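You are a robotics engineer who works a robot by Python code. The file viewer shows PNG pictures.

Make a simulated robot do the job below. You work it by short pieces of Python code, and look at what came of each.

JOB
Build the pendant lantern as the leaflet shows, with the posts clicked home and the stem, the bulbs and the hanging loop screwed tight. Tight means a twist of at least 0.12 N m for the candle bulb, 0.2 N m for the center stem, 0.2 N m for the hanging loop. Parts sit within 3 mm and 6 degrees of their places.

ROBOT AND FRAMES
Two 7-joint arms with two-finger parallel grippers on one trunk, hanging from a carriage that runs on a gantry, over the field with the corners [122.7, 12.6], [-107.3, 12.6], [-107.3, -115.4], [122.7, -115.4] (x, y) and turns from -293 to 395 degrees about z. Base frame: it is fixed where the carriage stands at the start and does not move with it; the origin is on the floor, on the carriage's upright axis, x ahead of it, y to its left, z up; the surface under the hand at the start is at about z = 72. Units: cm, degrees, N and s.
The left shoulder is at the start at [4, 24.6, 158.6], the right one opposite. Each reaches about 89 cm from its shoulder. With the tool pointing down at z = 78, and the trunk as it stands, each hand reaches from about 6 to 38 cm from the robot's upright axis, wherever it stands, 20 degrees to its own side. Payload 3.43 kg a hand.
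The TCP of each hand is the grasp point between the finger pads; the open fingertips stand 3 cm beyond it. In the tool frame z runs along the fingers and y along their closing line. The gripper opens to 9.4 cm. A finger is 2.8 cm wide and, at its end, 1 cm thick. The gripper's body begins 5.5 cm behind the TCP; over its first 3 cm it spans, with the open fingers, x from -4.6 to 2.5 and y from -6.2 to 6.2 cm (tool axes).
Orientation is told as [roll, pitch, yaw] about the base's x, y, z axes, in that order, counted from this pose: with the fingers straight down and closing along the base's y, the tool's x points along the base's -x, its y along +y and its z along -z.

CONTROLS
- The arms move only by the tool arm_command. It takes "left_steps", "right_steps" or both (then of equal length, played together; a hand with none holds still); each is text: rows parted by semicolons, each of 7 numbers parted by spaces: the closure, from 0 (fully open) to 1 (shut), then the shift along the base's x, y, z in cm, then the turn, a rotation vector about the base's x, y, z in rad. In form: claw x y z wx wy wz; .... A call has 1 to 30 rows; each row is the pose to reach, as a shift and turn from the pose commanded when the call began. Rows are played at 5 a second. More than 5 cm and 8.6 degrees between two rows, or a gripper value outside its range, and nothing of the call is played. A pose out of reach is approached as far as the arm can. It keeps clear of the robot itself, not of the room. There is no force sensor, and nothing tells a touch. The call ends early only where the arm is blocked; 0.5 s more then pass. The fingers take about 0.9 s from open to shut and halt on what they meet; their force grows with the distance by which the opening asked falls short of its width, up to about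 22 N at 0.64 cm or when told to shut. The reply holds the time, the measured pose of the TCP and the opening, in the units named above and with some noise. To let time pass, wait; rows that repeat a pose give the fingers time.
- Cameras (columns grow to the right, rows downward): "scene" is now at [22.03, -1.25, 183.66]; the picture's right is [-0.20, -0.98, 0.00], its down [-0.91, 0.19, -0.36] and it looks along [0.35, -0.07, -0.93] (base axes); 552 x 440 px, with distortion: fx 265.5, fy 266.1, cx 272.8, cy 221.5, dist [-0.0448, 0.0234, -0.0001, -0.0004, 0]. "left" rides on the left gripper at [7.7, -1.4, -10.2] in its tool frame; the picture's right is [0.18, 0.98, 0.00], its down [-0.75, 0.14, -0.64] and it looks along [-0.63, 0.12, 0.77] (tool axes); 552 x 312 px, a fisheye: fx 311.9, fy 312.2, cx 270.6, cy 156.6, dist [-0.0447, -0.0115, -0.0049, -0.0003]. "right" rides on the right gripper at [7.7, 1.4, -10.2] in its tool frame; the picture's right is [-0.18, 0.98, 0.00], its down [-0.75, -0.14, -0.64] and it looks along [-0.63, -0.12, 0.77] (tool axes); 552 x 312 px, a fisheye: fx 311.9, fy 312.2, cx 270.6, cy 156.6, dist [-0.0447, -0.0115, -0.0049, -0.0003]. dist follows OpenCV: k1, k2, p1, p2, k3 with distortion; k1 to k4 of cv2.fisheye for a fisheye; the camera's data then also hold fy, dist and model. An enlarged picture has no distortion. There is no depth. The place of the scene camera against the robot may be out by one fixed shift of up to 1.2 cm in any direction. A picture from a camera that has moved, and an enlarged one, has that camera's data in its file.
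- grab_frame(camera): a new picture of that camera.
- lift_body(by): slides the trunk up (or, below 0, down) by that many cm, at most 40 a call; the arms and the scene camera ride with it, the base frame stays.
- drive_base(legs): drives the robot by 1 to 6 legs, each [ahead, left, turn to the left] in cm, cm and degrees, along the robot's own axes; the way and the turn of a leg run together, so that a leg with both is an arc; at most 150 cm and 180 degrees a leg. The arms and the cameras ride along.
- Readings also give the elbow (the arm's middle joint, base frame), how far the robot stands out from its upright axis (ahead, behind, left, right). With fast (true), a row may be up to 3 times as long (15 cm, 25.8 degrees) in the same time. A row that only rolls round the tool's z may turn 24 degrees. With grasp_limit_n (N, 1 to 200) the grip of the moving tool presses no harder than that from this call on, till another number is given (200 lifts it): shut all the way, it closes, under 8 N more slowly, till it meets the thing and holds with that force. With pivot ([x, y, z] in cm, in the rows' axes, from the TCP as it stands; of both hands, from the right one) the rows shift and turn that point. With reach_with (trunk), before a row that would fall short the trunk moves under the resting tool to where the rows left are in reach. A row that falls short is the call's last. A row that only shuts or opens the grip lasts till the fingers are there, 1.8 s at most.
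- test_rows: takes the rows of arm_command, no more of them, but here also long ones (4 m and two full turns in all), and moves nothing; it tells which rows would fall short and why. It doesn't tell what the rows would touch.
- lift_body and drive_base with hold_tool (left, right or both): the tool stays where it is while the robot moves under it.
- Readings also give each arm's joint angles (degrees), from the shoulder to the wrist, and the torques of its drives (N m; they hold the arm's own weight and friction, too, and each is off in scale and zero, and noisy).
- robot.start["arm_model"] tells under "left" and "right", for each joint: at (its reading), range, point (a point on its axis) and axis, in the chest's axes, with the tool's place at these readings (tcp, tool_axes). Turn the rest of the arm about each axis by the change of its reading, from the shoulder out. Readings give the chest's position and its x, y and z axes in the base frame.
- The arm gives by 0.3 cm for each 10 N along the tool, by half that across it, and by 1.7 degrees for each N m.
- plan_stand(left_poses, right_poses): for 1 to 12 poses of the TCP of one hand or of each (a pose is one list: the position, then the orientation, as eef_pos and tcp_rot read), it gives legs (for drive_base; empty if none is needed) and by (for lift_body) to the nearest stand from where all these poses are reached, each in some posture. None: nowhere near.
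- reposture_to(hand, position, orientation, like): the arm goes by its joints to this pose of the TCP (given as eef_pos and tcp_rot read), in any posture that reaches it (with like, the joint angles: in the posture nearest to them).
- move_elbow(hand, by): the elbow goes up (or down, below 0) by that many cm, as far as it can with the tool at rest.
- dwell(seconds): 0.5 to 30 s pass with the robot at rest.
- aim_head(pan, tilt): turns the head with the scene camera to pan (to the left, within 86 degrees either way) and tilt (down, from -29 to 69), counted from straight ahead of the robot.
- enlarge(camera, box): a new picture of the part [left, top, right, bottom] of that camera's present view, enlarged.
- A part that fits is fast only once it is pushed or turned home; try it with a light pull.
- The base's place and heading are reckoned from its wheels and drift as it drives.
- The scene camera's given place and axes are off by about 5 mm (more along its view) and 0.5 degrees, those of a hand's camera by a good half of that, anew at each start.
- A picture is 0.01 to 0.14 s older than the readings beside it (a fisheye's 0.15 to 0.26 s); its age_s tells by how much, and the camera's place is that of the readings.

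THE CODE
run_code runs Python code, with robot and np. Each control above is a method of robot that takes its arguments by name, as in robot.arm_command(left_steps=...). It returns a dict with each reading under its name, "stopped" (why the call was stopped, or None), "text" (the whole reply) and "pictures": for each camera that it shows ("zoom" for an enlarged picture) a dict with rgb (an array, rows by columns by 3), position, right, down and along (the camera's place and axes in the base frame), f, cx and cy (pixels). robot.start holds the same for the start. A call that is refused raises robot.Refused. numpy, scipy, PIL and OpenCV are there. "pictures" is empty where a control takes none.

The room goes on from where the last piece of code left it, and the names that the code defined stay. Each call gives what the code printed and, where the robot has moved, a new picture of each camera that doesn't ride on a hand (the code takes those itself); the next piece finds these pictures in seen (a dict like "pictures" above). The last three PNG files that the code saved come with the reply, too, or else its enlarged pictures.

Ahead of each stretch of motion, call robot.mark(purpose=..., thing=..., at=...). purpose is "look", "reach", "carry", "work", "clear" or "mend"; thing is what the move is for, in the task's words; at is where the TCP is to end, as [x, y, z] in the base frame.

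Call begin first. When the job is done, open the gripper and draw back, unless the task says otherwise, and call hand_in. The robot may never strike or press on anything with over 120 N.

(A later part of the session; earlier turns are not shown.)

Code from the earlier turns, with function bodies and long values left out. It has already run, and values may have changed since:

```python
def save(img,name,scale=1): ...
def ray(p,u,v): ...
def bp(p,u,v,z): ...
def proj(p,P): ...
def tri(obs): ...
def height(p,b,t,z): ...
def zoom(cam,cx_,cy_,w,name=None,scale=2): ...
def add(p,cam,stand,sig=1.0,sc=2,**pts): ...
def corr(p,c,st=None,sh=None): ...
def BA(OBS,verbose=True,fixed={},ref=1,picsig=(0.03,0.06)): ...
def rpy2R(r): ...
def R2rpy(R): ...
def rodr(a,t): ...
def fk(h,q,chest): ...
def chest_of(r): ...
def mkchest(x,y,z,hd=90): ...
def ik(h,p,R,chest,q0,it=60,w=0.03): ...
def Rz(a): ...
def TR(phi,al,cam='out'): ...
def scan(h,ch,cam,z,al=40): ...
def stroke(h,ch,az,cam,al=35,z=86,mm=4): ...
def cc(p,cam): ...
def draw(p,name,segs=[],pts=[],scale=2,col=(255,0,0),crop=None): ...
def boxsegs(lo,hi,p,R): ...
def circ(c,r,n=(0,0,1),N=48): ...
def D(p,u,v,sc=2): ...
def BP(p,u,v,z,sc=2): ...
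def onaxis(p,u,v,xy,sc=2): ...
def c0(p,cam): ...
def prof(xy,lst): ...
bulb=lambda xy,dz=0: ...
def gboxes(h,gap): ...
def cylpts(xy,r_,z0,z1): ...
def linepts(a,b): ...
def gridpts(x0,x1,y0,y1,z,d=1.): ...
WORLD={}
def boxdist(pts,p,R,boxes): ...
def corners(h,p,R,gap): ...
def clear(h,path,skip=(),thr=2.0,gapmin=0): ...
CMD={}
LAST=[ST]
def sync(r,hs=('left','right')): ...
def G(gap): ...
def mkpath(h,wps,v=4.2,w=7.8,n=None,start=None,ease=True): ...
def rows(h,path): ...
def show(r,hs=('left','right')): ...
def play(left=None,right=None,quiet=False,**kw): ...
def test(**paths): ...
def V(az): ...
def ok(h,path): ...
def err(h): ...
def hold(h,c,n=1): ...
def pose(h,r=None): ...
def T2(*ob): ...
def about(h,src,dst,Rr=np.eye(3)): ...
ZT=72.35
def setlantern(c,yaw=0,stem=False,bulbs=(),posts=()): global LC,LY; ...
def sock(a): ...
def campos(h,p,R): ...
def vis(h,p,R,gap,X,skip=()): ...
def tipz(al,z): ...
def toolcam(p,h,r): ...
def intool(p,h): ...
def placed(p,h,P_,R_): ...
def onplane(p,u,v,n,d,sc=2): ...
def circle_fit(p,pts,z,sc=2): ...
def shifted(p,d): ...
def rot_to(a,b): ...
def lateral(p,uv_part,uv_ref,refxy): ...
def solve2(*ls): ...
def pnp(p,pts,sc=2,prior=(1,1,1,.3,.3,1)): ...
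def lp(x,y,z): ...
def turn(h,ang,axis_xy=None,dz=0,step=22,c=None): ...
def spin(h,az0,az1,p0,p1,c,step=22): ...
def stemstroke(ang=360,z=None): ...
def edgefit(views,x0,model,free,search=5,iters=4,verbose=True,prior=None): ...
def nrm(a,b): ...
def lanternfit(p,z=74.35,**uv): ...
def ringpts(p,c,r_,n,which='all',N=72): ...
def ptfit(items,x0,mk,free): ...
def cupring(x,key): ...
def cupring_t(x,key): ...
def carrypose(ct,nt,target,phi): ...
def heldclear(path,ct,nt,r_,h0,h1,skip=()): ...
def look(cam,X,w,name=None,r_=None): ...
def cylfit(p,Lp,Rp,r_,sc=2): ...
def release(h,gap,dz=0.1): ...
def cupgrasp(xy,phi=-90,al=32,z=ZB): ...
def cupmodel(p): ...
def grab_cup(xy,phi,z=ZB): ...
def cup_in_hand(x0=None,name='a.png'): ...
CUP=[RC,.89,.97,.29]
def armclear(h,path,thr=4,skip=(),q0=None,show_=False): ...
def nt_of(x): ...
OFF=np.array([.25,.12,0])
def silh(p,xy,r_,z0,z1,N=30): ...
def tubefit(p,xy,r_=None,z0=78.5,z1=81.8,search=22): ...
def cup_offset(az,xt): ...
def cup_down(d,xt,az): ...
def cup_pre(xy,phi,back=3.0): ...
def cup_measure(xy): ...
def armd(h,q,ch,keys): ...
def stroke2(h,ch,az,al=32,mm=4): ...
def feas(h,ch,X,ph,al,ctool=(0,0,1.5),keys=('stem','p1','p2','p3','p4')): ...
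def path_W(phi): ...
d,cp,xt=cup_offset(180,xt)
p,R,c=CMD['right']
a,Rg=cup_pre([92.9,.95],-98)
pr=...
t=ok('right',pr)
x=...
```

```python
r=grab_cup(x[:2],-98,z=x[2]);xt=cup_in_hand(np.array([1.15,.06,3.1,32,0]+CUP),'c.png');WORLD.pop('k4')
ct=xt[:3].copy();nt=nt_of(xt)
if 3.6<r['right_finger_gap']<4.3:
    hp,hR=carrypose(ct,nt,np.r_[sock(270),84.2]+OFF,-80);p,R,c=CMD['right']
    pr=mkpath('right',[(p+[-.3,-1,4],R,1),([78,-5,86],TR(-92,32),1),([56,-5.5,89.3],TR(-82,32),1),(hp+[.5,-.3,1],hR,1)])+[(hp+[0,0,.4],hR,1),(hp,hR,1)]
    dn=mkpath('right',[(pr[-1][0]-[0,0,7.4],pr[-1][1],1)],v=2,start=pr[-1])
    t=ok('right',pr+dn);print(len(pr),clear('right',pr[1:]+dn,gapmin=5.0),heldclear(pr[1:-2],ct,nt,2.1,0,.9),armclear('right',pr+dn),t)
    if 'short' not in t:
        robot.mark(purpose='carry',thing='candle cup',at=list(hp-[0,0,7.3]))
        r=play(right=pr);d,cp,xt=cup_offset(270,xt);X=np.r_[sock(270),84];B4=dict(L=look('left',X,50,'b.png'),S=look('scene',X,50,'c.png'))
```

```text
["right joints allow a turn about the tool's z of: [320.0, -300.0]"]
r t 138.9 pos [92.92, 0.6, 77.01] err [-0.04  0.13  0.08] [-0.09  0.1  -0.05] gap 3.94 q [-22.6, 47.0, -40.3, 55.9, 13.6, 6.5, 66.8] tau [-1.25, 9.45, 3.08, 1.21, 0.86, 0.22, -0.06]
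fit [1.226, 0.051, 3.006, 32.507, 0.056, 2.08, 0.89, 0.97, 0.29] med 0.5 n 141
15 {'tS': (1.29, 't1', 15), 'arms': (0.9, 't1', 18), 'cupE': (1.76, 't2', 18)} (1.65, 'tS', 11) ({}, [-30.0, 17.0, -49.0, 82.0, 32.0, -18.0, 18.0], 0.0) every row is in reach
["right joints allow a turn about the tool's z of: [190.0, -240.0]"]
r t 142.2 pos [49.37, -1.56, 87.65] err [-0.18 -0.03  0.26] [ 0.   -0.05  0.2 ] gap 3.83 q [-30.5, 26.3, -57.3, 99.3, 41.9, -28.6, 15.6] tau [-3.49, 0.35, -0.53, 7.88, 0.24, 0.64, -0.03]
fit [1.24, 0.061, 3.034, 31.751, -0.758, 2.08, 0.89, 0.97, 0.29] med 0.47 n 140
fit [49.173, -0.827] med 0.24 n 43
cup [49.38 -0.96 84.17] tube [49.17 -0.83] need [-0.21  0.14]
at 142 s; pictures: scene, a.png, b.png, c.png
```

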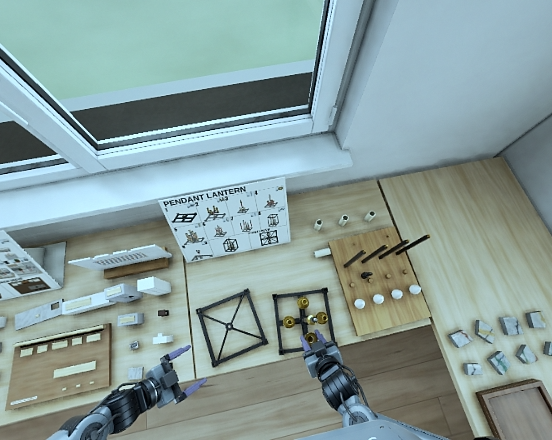

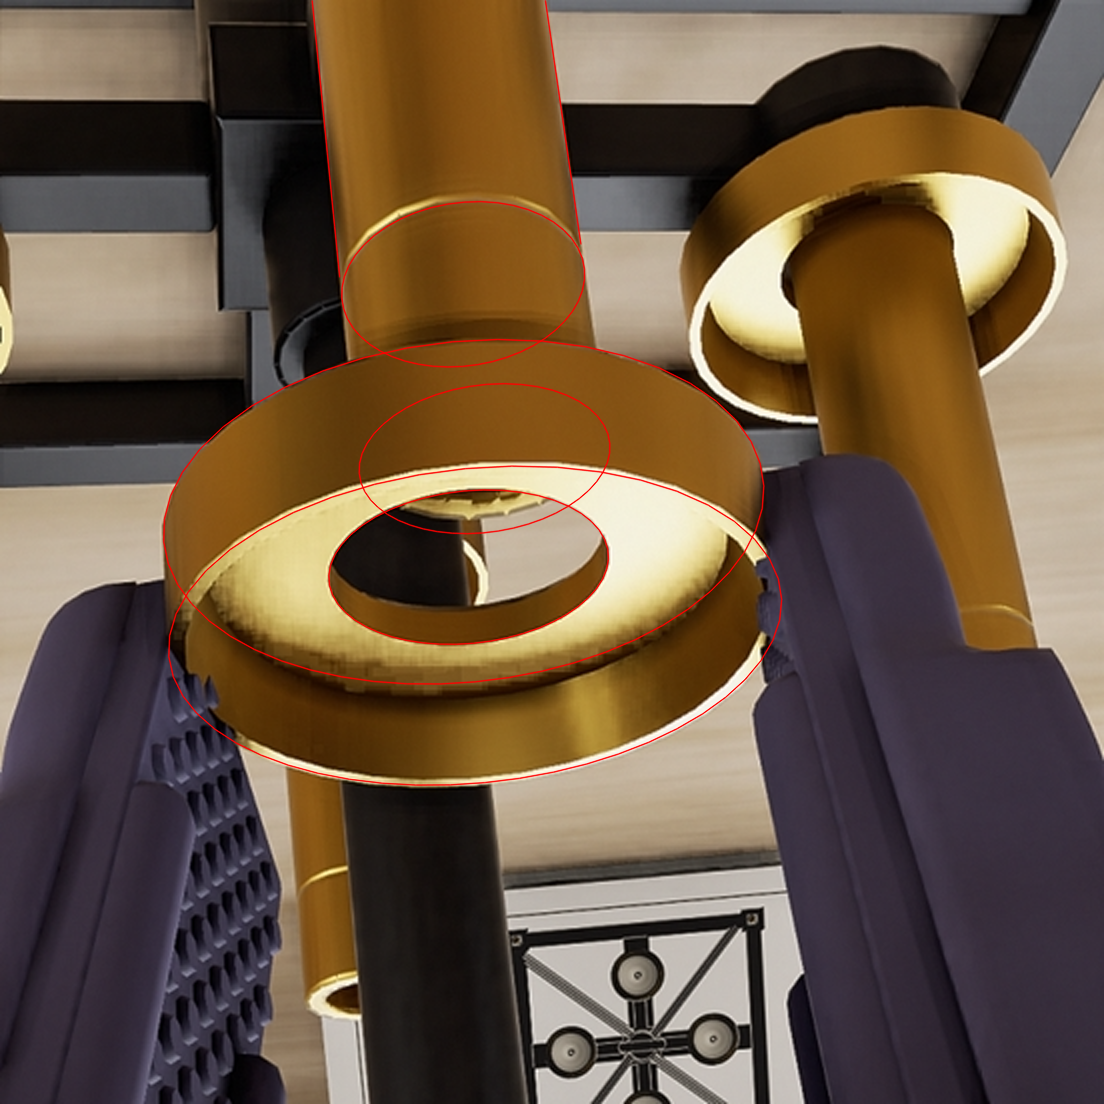

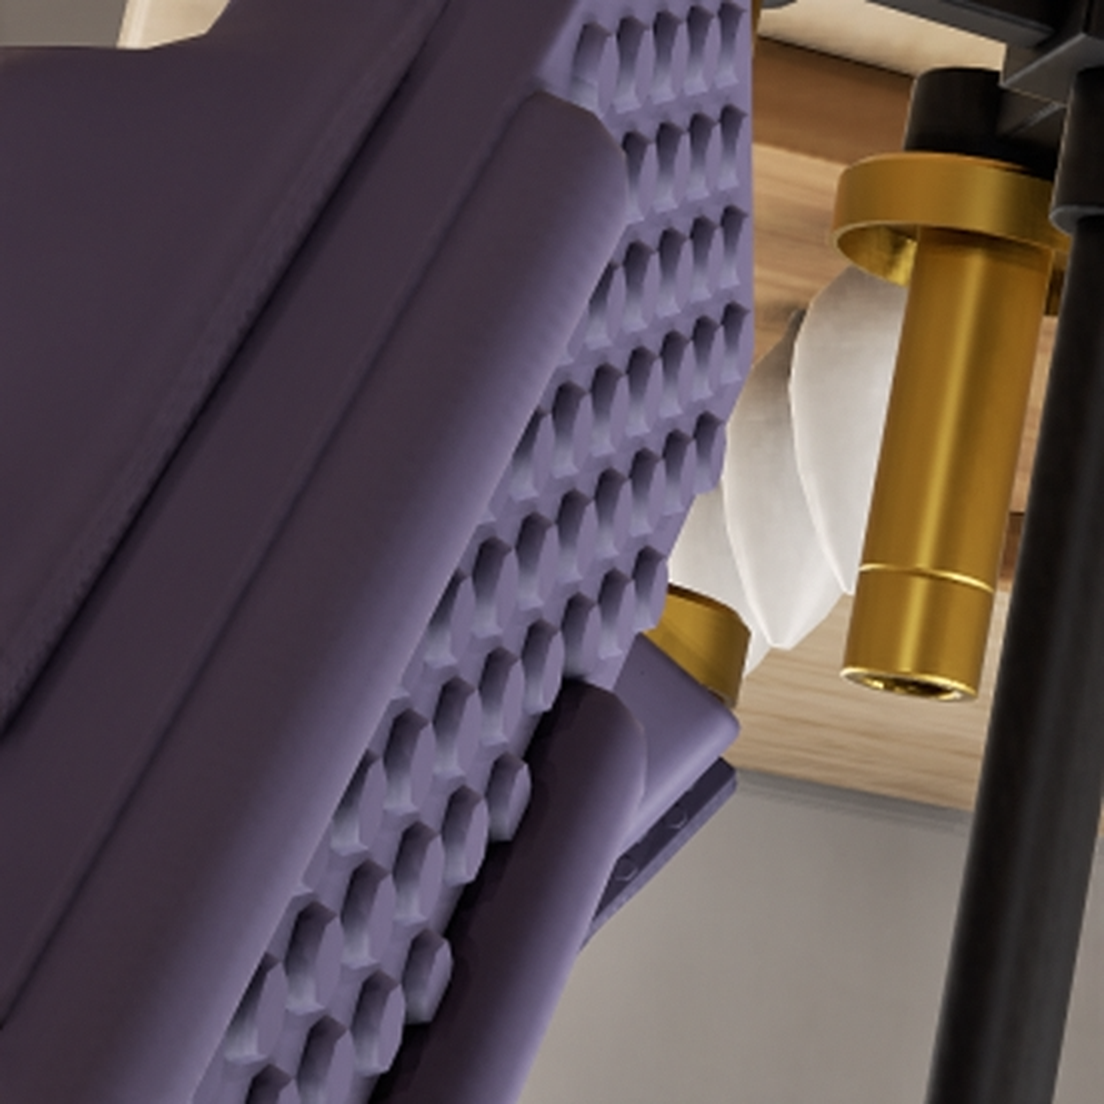

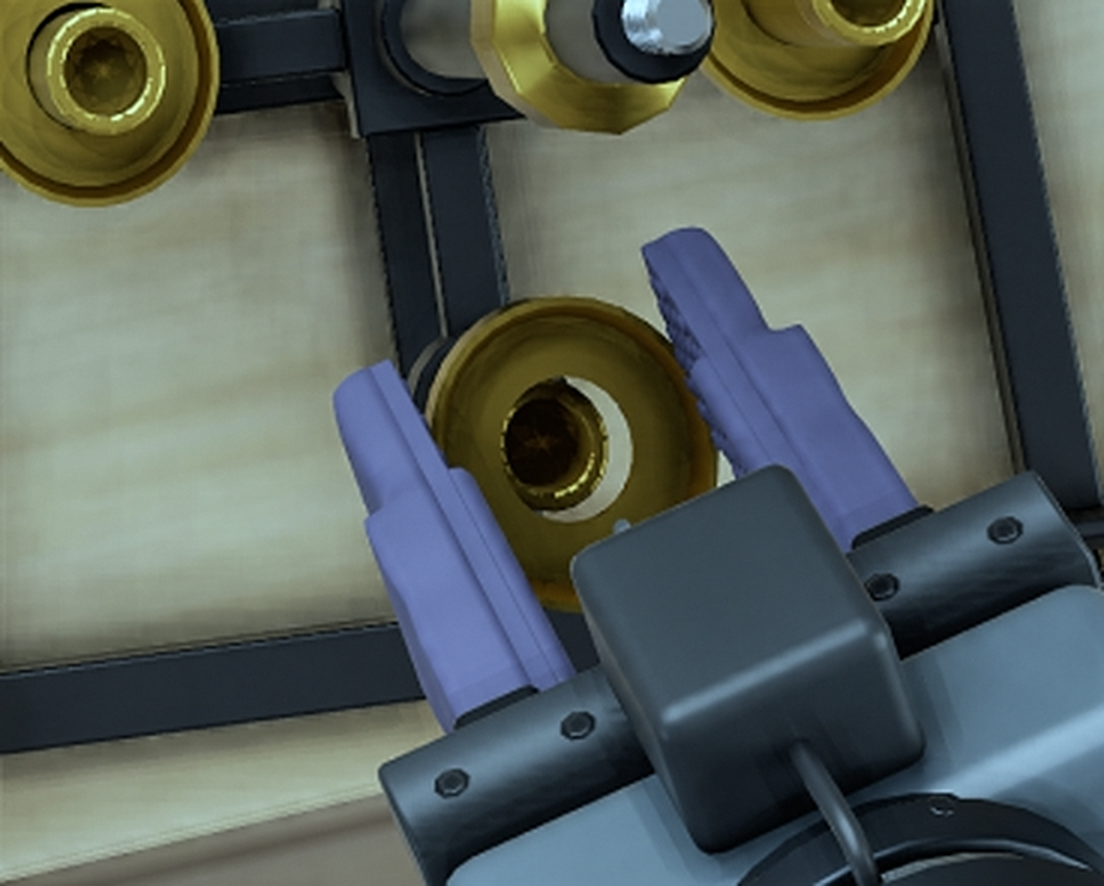

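```python
import inspect,time
robot.mark(purpose='carry',thing='candle cup',at=[49.35,-1.4,80.1])
good=cup_down(np.array([-.21,.11]),xt,270)
print(good, err('right'))
```

```text
["right joints allow a turn about the tool's z of: [180.0, -240.0]"]
r t 143.4 pos [49.27, -1.46, 86.22] err [-0.07 -0.04  0.09] [ 0.2  -0.02 -0.  ] gap 3.83 q [-29.7, 25.2, -57.0, 96.5, 40.7, -27.5, 16.9] tau [-3.28, 0.28, -0.43, 7.74, 0.21, 0.67, -0.04]
fit [1.191, 0.025, 3.182, 32.184, 0.03, 2.08, 0.89, 0.97, 0.29] med 0.48 n 67
["right joints allow a turn about the tool's z of: [150.0, -260.0]"]
r t 144.8 pos [49.24, -1.56, 80.36] err [-0.1  -0.14  0.23] [ 0.2  -0.02 -0.  ] gap 3.83 q [-26.2, 20.3, -55.8, 82.0, 35.8, -20.7, 22.6] tau [-3.51, -0.26, -0.48, 7.36, 0.39, 0.6, -0.06]
True [-0.1  -0.14  0.23]
at 145 s; pictures: scene, a.png, b.png, c.png
```

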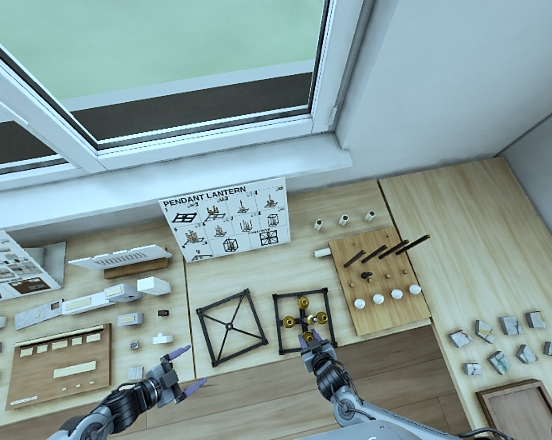

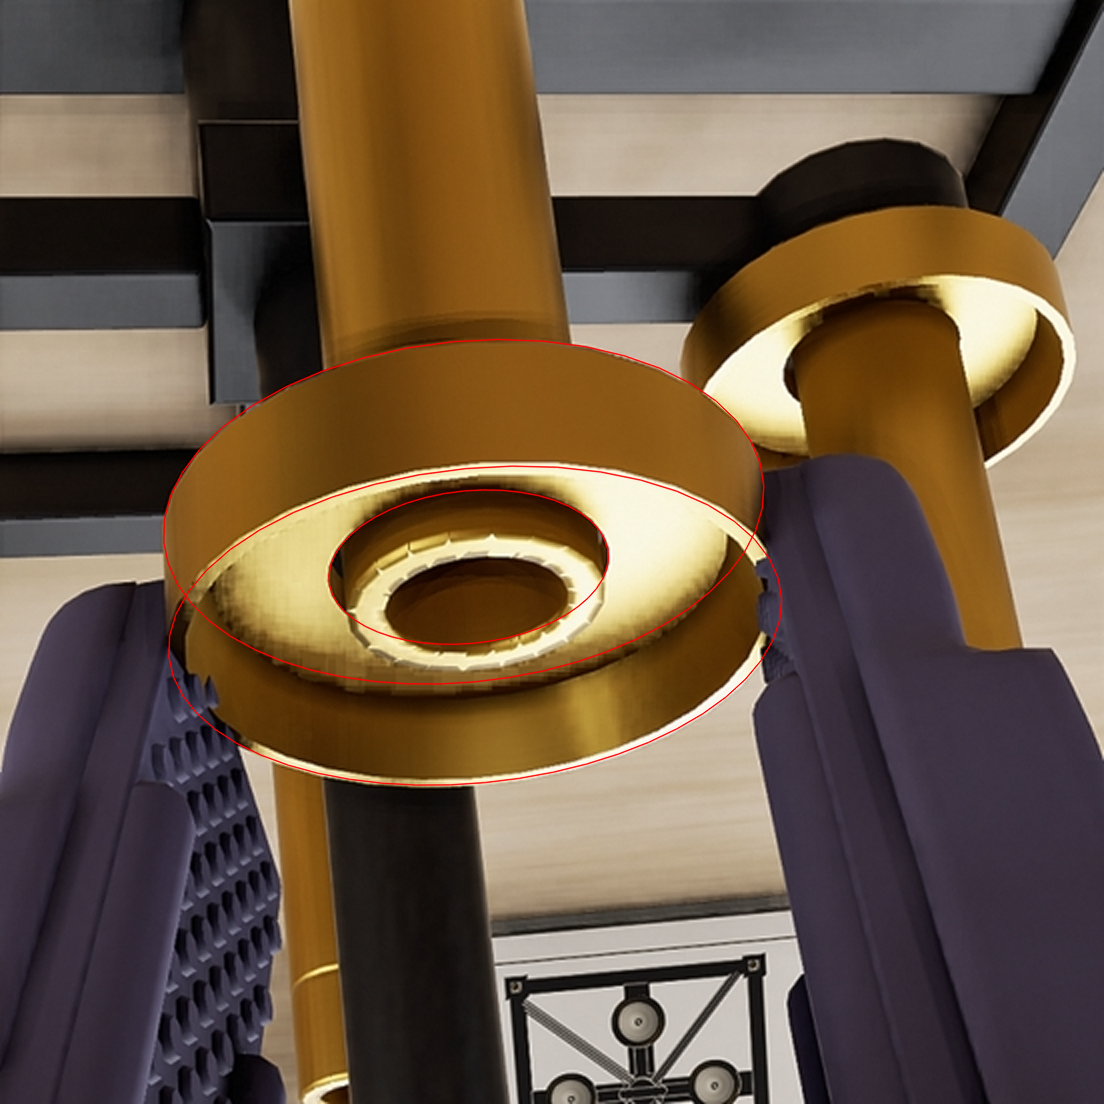

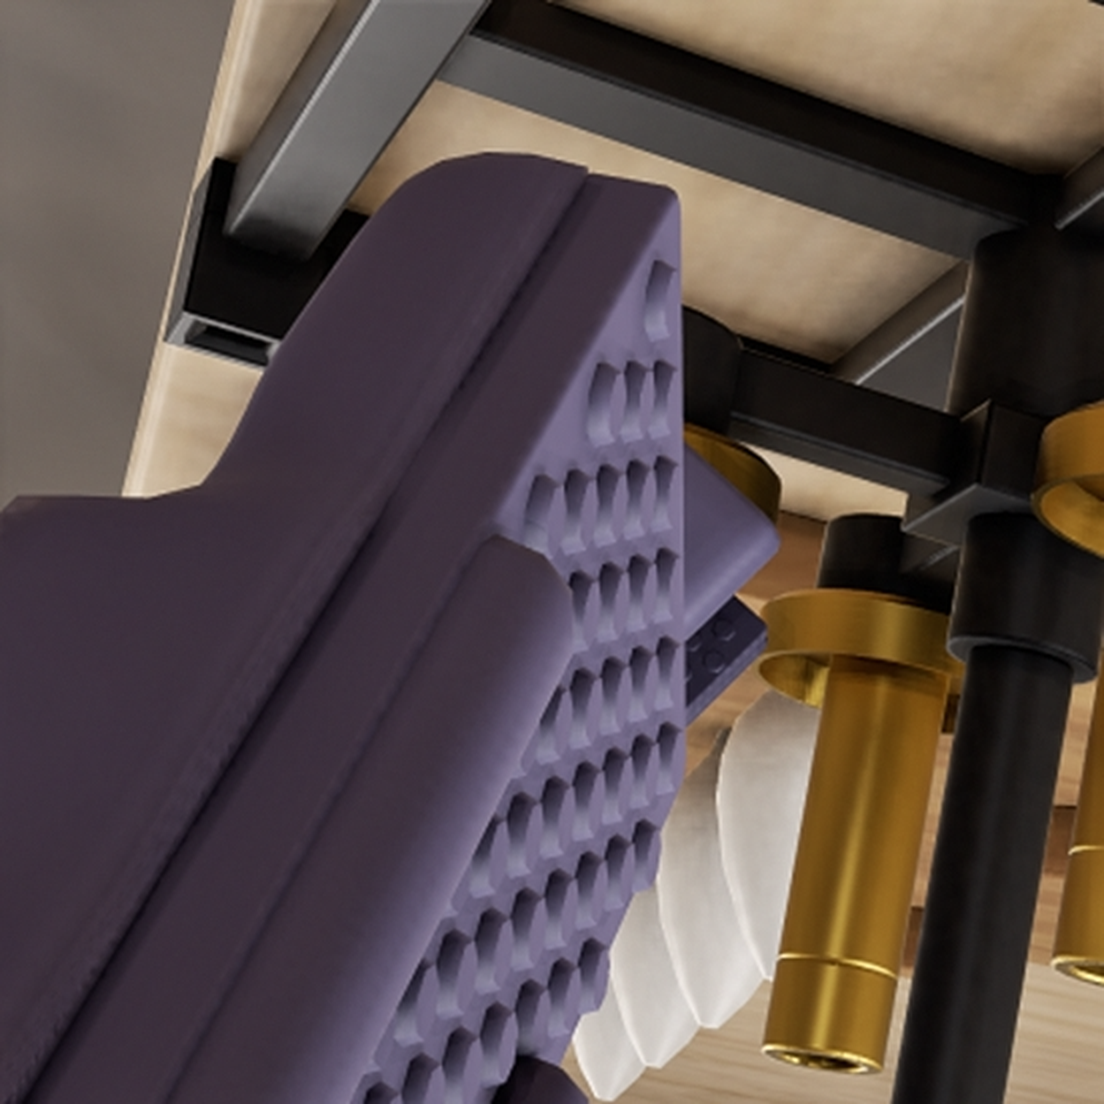

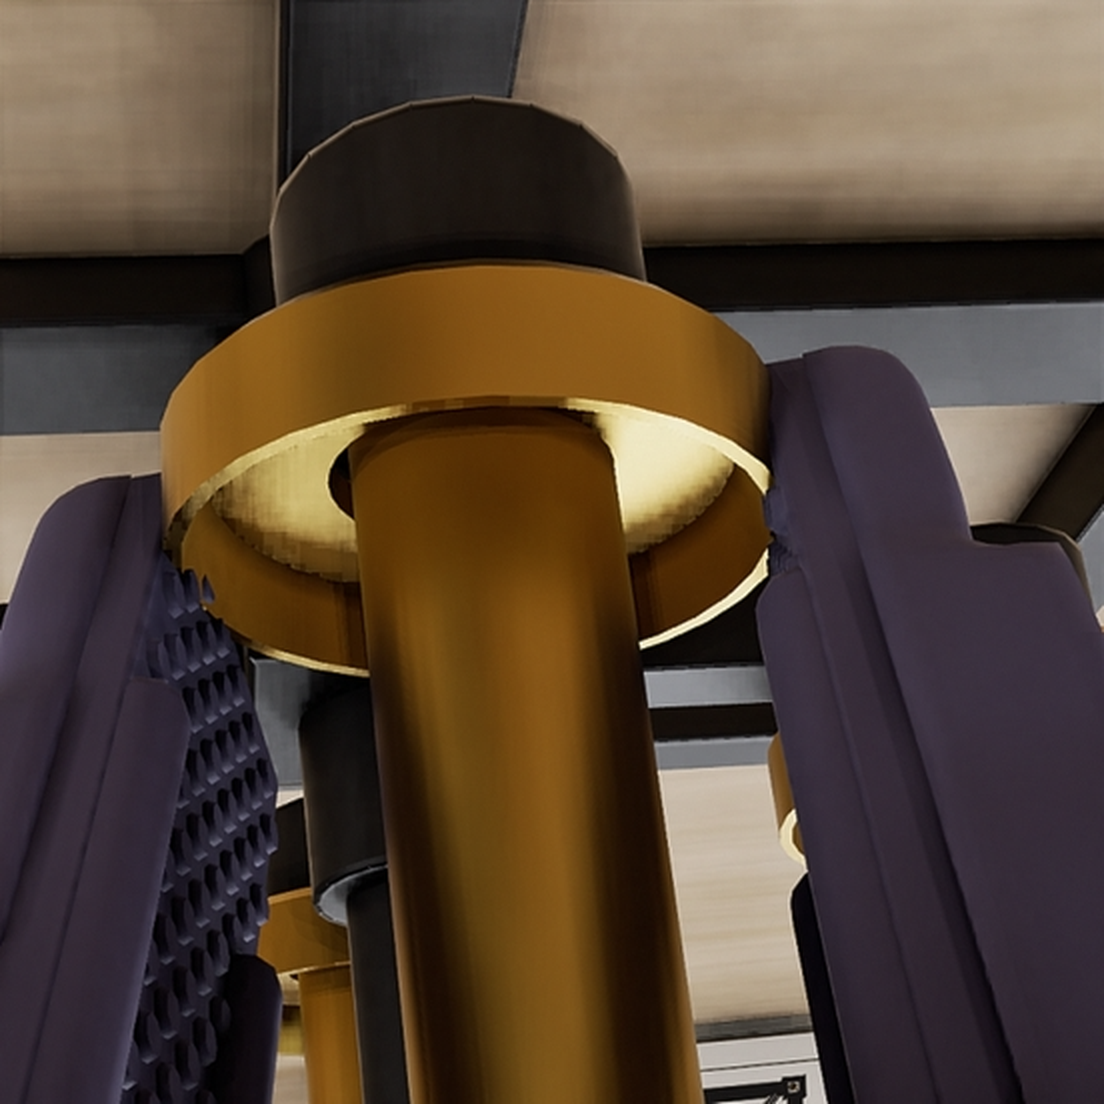

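```python
robot.mark(purpose='clear',thing='candle cup',at=list(CMD['right'][0]))
release('right',5.0,0)
zoom('right',280,100,160,'a.png')
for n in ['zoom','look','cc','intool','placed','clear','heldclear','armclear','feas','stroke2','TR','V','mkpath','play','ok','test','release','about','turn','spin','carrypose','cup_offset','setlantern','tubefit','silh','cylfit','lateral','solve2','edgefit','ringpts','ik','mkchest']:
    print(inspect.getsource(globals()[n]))
```

```text
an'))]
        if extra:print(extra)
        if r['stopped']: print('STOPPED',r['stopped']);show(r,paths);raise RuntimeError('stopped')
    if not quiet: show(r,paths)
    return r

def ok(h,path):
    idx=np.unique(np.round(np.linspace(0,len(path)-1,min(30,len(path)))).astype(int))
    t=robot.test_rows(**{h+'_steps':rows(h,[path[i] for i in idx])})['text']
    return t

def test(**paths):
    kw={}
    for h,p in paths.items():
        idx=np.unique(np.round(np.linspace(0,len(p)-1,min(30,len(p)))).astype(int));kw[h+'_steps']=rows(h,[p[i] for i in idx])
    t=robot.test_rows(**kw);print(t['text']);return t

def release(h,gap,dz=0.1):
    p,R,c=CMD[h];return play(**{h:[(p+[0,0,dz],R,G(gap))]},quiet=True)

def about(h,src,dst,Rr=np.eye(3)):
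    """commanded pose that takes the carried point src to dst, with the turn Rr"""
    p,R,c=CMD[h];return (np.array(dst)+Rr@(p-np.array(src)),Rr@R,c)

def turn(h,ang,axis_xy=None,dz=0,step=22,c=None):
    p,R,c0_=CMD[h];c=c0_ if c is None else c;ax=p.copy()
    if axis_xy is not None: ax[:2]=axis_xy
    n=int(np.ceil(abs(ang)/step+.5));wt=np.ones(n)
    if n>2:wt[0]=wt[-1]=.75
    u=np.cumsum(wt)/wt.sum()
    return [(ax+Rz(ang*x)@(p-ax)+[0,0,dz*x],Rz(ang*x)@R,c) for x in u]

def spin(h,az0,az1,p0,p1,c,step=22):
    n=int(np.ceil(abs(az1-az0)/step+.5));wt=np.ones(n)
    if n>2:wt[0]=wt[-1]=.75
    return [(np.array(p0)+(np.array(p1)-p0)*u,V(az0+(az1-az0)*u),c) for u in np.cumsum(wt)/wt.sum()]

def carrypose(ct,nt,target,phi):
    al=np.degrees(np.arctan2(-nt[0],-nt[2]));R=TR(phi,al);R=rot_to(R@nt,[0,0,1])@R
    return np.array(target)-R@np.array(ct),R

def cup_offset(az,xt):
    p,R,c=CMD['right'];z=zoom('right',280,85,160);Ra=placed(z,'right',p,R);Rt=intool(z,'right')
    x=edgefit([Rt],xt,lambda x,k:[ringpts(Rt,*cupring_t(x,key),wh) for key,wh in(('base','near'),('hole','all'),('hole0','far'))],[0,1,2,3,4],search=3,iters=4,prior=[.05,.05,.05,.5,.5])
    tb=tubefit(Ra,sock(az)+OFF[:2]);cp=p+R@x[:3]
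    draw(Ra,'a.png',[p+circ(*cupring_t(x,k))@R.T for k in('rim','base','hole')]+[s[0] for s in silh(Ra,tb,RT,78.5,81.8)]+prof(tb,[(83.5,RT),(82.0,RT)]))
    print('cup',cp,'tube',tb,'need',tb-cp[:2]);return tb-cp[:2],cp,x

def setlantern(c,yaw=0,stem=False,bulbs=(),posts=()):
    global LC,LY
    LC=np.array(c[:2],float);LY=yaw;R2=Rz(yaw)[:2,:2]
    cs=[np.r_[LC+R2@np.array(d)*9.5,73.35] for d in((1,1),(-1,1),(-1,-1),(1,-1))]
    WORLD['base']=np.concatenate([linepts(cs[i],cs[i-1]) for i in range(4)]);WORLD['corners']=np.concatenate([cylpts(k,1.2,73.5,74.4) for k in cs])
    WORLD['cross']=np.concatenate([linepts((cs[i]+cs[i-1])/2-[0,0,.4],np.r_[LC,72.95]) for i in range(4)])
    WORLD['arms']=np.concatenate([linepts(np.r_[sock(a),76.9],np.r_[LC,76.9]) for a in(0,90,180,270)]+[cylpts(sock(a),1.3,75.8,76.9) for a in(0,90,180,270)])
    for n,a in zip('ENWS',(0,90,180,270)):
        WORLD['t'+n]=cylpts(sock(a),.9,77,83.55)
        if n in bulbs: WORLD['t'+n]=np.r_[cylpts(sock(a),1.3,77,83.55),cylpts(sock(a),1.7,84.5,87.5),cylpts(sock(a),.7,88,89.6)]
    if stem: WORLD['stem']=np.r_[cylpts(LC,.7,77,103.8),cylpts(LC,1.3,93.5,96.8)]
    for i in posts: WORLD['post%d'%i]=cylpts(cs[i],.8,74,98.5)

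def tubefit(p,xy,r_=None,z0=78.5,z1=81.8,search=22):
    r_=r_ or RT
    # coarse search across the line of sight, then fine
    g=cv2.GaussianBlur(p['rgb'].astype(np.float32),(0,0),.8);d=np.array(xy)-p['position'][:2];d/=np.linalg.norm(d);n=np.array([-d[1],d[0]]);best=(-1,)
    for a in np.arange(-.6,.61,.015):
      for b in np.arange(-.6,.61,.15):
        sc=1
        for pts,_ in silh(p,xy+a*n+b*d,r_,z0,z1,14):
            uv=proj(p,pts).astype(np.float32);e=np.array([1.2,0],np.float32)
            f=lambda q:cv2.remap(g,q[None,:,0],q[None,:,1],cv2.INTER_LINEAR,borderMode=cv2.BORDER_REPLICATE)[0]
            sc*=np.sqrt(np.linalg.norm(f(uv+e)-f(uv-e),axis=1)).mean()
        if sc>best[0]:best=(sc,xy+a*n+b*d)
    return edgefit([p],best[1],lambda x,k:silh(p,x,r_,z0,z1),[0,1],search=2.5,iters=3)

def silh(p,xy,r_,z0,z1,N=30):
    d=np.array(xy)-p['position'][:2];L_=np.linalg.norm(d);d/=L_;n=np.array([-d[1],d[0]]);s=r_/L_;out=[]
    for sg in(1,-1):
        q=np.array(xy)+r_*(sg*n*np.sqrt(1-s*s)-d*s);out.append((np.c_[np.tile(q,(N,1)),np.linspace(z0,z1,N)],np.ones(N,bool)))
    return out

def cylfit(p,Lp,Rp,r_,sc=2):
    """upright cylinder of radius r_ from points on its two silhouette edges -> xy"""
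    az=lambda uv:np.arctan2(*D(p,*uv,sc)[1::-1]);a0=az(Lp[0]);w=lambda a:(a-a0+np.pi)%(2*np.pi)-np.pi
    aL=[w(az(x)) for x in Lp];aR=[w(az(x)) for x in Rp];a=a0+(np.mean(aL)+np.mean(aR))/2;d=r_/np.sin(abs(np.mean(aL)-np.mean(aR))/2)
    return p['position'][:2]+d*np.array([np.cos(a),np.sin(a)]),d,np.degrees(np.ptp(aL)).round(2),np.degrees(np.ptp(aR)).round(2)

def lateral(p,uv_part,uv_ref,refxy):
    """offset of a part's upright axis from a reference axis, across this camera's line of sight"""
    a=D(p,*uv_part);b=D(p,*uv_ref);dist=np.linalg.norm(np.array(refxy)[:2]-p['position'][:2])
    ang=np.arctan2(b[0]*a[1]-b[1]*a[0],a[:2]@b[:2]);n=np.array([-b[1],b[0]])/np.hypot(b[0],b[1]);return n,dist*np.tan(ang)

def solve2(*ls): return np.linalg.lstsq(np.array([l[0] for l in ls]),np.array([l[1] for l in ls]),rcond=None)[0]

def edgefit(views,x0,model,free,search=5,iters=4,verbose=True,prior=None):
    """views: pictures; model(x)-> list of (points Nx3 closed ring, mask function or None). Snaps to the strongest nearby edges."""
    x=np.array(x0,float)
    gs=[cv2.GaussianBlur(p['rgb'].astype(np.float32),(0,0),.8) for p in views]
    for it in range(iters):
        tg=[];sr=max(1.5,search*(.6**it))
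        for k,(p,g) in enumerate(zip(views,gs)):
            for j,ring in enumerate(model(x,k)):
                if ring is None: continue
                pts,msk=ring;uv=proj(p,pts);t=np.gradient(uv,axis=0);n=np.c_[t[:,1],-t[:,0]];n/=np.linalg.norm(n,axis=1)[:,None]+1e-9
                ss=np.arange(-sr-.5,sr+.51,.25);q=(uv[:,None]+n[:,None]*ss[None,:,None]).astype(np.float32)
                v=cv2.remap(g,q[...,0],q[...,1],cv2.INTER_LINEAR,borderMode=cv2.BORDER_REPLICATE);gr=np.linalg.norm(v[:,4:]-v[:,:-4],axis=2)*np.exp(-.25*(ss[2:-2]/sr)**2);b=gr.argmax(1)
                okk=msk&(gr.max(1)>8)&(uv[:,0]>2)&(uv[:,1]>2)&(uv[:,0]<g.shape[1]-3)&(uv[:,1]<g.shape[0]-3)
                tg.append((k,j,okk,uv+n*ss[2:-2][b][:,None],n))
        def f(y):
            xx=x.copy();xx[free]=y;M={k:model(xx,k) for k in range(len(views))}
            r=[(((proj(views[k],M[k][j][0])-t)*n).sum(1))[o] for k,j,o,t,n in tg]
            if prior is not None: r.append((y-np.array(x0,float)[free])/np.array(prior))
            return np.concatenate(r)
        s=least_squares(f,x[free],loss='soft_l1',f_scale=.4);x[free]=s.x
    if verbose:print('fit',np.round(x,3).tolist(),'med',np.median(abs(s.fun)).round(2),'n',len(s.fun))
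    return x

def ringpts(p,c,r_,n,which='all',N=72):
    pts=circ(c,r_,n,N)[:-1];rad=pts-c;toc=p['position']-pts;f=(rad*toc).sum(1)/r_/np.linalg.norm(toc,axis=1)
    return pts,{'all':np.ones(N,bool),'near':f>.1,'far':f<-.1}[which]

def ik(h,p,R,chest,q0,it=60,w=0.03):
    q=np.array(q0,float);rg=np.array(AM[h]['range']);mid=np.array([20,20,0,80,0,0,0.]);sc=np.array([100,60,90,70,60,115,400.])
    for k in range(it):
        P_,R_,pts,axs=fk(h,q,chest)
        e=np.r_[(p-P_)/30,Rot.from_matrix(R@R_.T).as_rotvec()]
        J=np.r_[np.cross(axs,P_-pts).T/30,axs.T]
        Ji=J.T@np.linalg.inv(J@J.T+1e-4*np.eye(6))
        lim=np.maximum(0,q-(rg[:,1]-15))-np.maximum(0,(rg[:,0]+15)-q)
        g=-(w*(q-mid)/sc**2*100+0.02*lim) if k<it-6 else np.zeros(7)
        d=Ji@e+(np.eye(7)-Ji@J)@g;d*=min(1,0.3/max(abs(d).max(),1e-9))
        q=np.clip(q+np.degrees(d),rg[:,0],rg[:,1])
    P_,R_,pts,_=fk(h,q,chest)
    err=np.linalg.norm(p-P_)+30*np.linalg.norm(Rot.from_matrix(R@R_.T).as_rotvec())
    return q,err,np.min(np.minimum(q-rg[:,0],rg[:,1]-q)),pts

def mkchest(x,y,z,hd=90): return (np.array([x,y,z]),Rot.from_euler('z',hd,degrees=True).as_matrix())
at 146 s; pictures: scene, a.png
```

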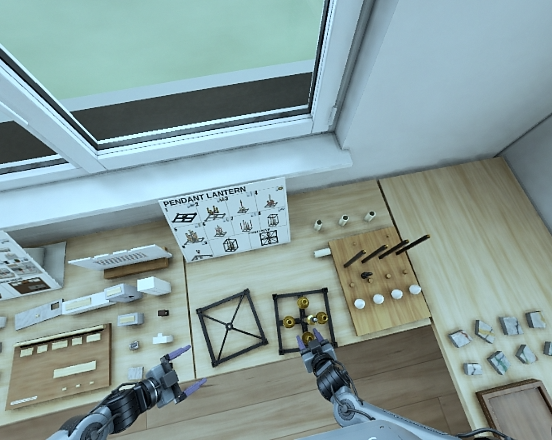

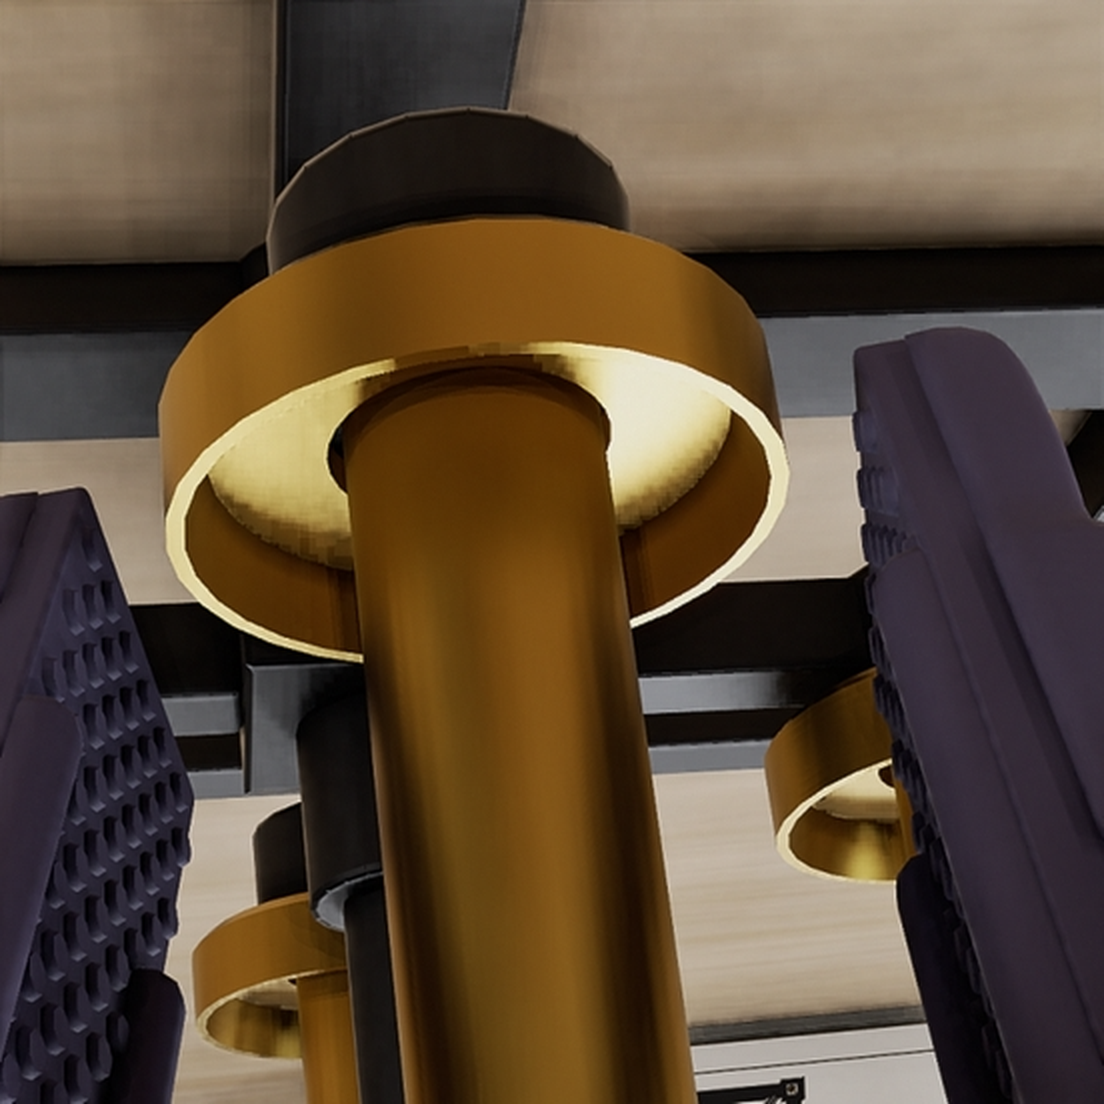

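```python
WORLD['cupS']=WORLD['cupN']-np.r_[sock(90)-sock(270),0]
print(WORLD['cupN'].mean(0),WORLD['cupS'].mean(0))
```

```text
[50.04 10.39 77.45] [49.   -1.16 77.45]
at 146 s; pictures: none, as the robot has not moved
```

```python
Sa=look('scene',np.array([66,32,75]),60,'a.png')
Sb=look('scene',np.array([80,38,75]),60,'b.png')
Sc=look('scene',np.r_[LC,76],80,'c.png')
```

```text
at 146 s; pictures: a.png, b.png, c.png
```

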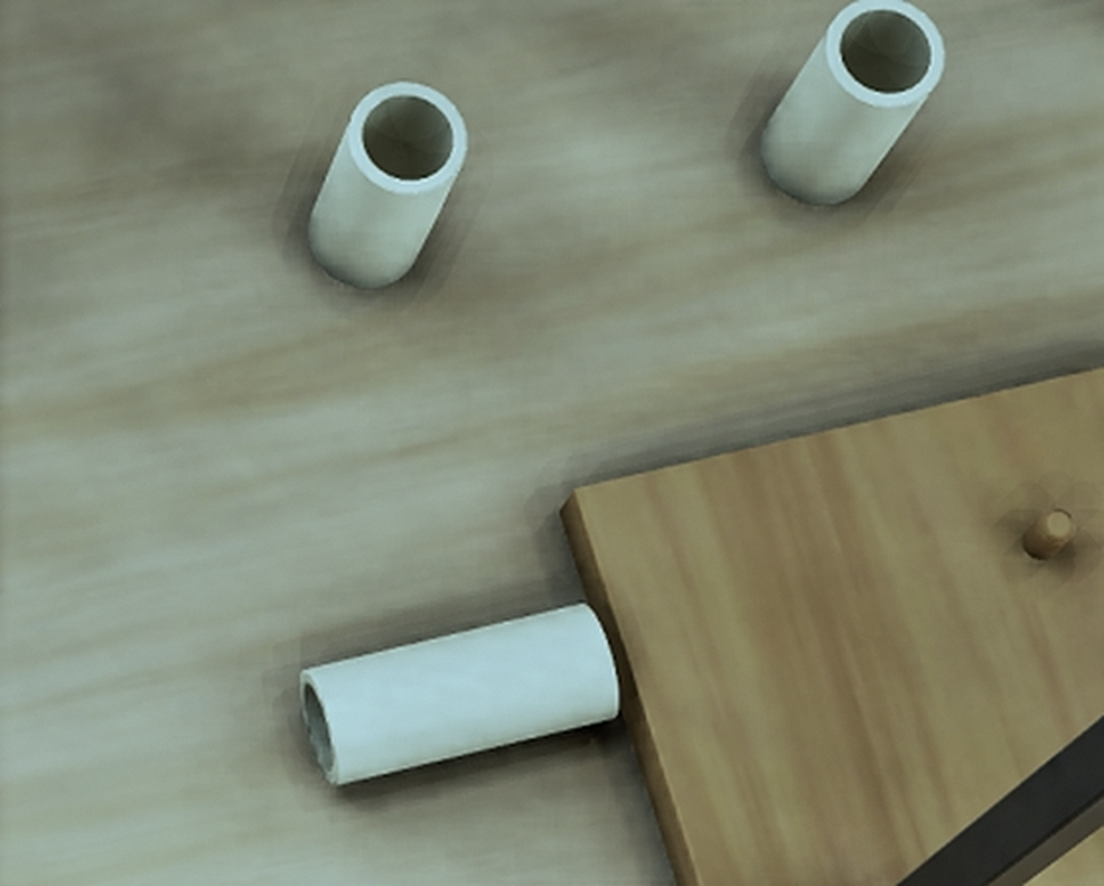

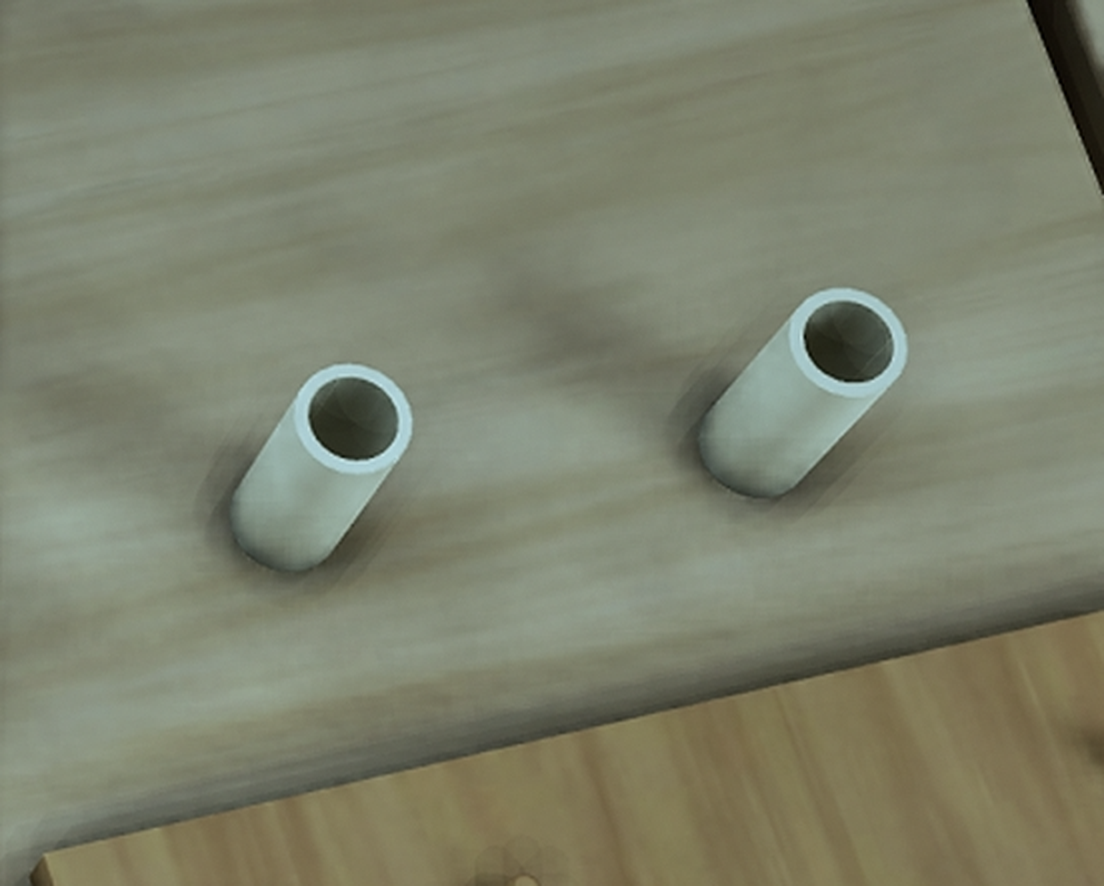

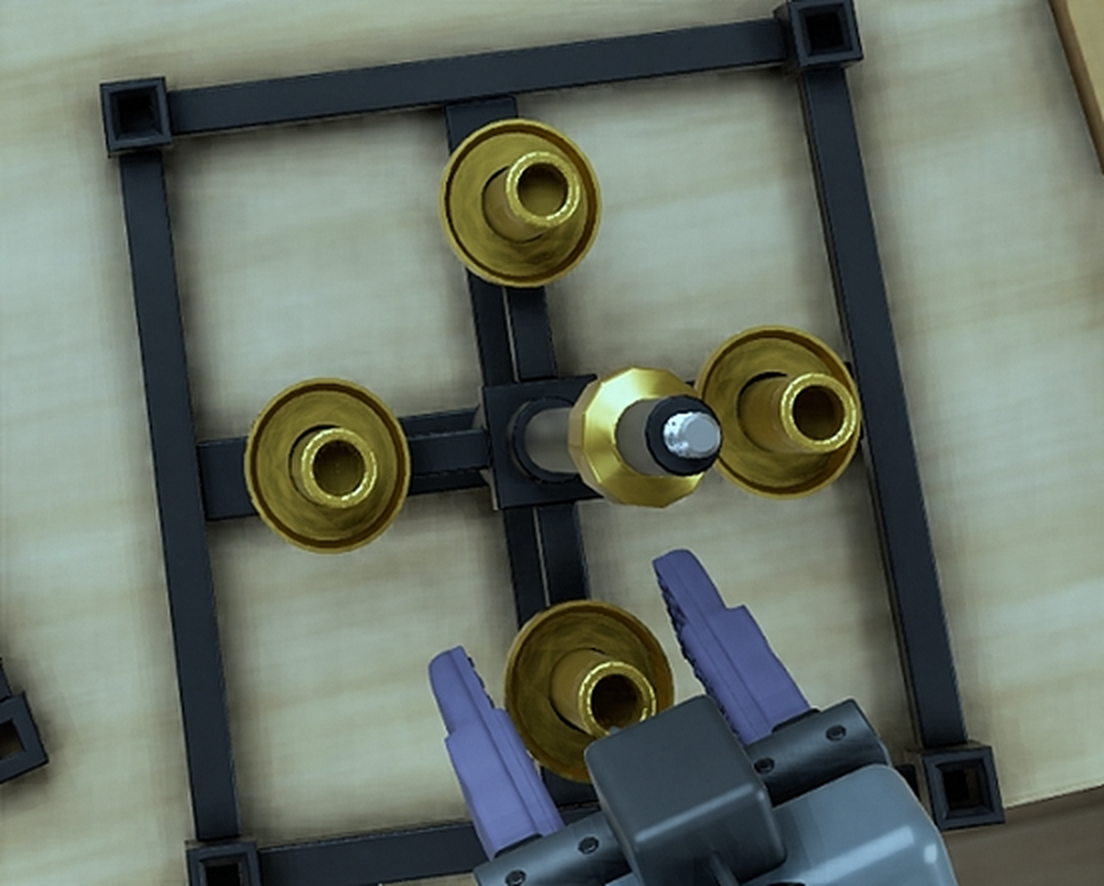

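```python
A=cc(Sa,'scene');B=cc(Sb,'scene')
SL={}
def stand_fit(p,uv,name=None):
    t=BP(p,*uv,78.3)
    def model(x,k):
        c=np.array([x[0],x[1],ZT+x[2]]);b=np.array([x[0],x[1],ZT]);n=np.array([0,0,1.])
        return [ringpts(p,c,x[3],n,'far'),ringpts(p,c,x[4],n),ringpts(p,b,x[3],n,'near')]+silh(p,x[:2],x[3],ZT+1,ZT+x[2]-.5)
    x=edgefit([p],[t[0],t[1],5.95,1.27,.97],model,[0,1,2,3,4],search=4,iters=5)
    return x
SL['s1']=stand_fit(A,(408,137));SL['s2']=stand_fit(B,(353,418));SL['s3']=stand_fit(B,(848,342))
def cylsil(p,a,b,r_,N=24,u0=.05,u1=.95):
    n=(b-a)/np.linalg.norm(b-a);d=a-p['position'];d-=n*(d@n);L_=np.linalg.norm(d);d/=L_;m=np.cross(n,d);s=r_/L_
    return [(a+np.linspace(u0,u1,N)[:,None]*(b-a)+r_*(sg*m*np.sqrt(1-s*s)-d*s),np.ones(N,bool)) for sg in(1,-1)]
a0=BP(A,318,727,ZT+1.27);b0=BP(A,602,661,ZT+1.27);print(a0,b0,np.linalg.norm(a0-b0))
def lmodel(x,k):
    a=np.array([x[0],x[1],ZT+x[4]]);b=np.array([x[2],x[3],ZT+x[4]]);n=(b-a)/np.linalg.norm(b-a)
    return cylsil(A,a,b,x[4])+[ringpts(A,a,x[4],n,'all'),ringpts(A,b,x[4],n,'near')]
xl=edgefit([A],[a0[0],a0[1],b0[0],b0[1],1.27],lmodel,[0,1,2,3,4],search=4,iters=5)
print(np.hypot(xl[2]-xl[0],xl[3]-xl[1]))
draw(A,'a.png',[s[0] for s in lmodel(xl,0)]+[circ(np.r_[SL['s1'][:2],ZT+z],SL['s1'][3]) for z in(0,SL['s1'][2])])
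print(LAST[0]['text'])
```

```text
fit [63.803, 38.378, 6.214, 1.274, 0.969] med 0.23 n 187
fit [74.385, 38.153, 6.189, 1.272, 0.968] med 0.22 n 191
fit [85.434, 37.621, 6.241, 1.269, 0.966] med 0.02 n 195
[59.58 27.34 73.62] [65.95 27.47 73.62] 6.372555507173082
fit [59.585, 27.331, 65.849, 27.507, 1.266] med 0.26 n 152
6.2658400413511
time: 145.5
left_eef_pos: [11.79, -0.89, 89.94]
left_tcp_rot: [-0.3, -41.9, 20.1]
left_finger_gap: 9.27
left_joint angles: [-11.4, 67.0, -66.3, 100.9, -0.6, 7.3, 15.3]
left_joint torques: [1.95, 8.16, 0.91, 3.21, 0.34, 0.6, 0.07]
left_elbow: [-16.55, -13.5, 135.09]
right_eef_pos: [49.22, -1.56, 80.36]
right_tcp_rot: [0.0, -32.7, 100.0]
right_finger_gap: 5.02
right_joint angles: [-26.2, 20.3, -55.8, 82.0, 35.8, -20.7, 22.6]
right_joint torques: [-3.55, 0.1, -0.62, 7.58, 0.4, 0.49, -0.02]
right_elbow: [72.1, -25.12, 121.11]
right joints allow a turn about the tool's z of: [150.0, -260.0]
trunk travel left (down, up): [-66.5, 11.6]
robot x, y, heading: [38.39, -16.01, 89.4]
stands out: [27.0, 16.6, 62.2, 42.2]
chest position: [38.26, -15.97, 151.13]
chest axes: [[0.0063, 1.0, 0.0], [-1.0, 0.0063, 0.0], [0.0, 0.0, 1.0]]
head pan, tilt: [-11.8, 68.8]
at 146 s; pictures: a.png
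```

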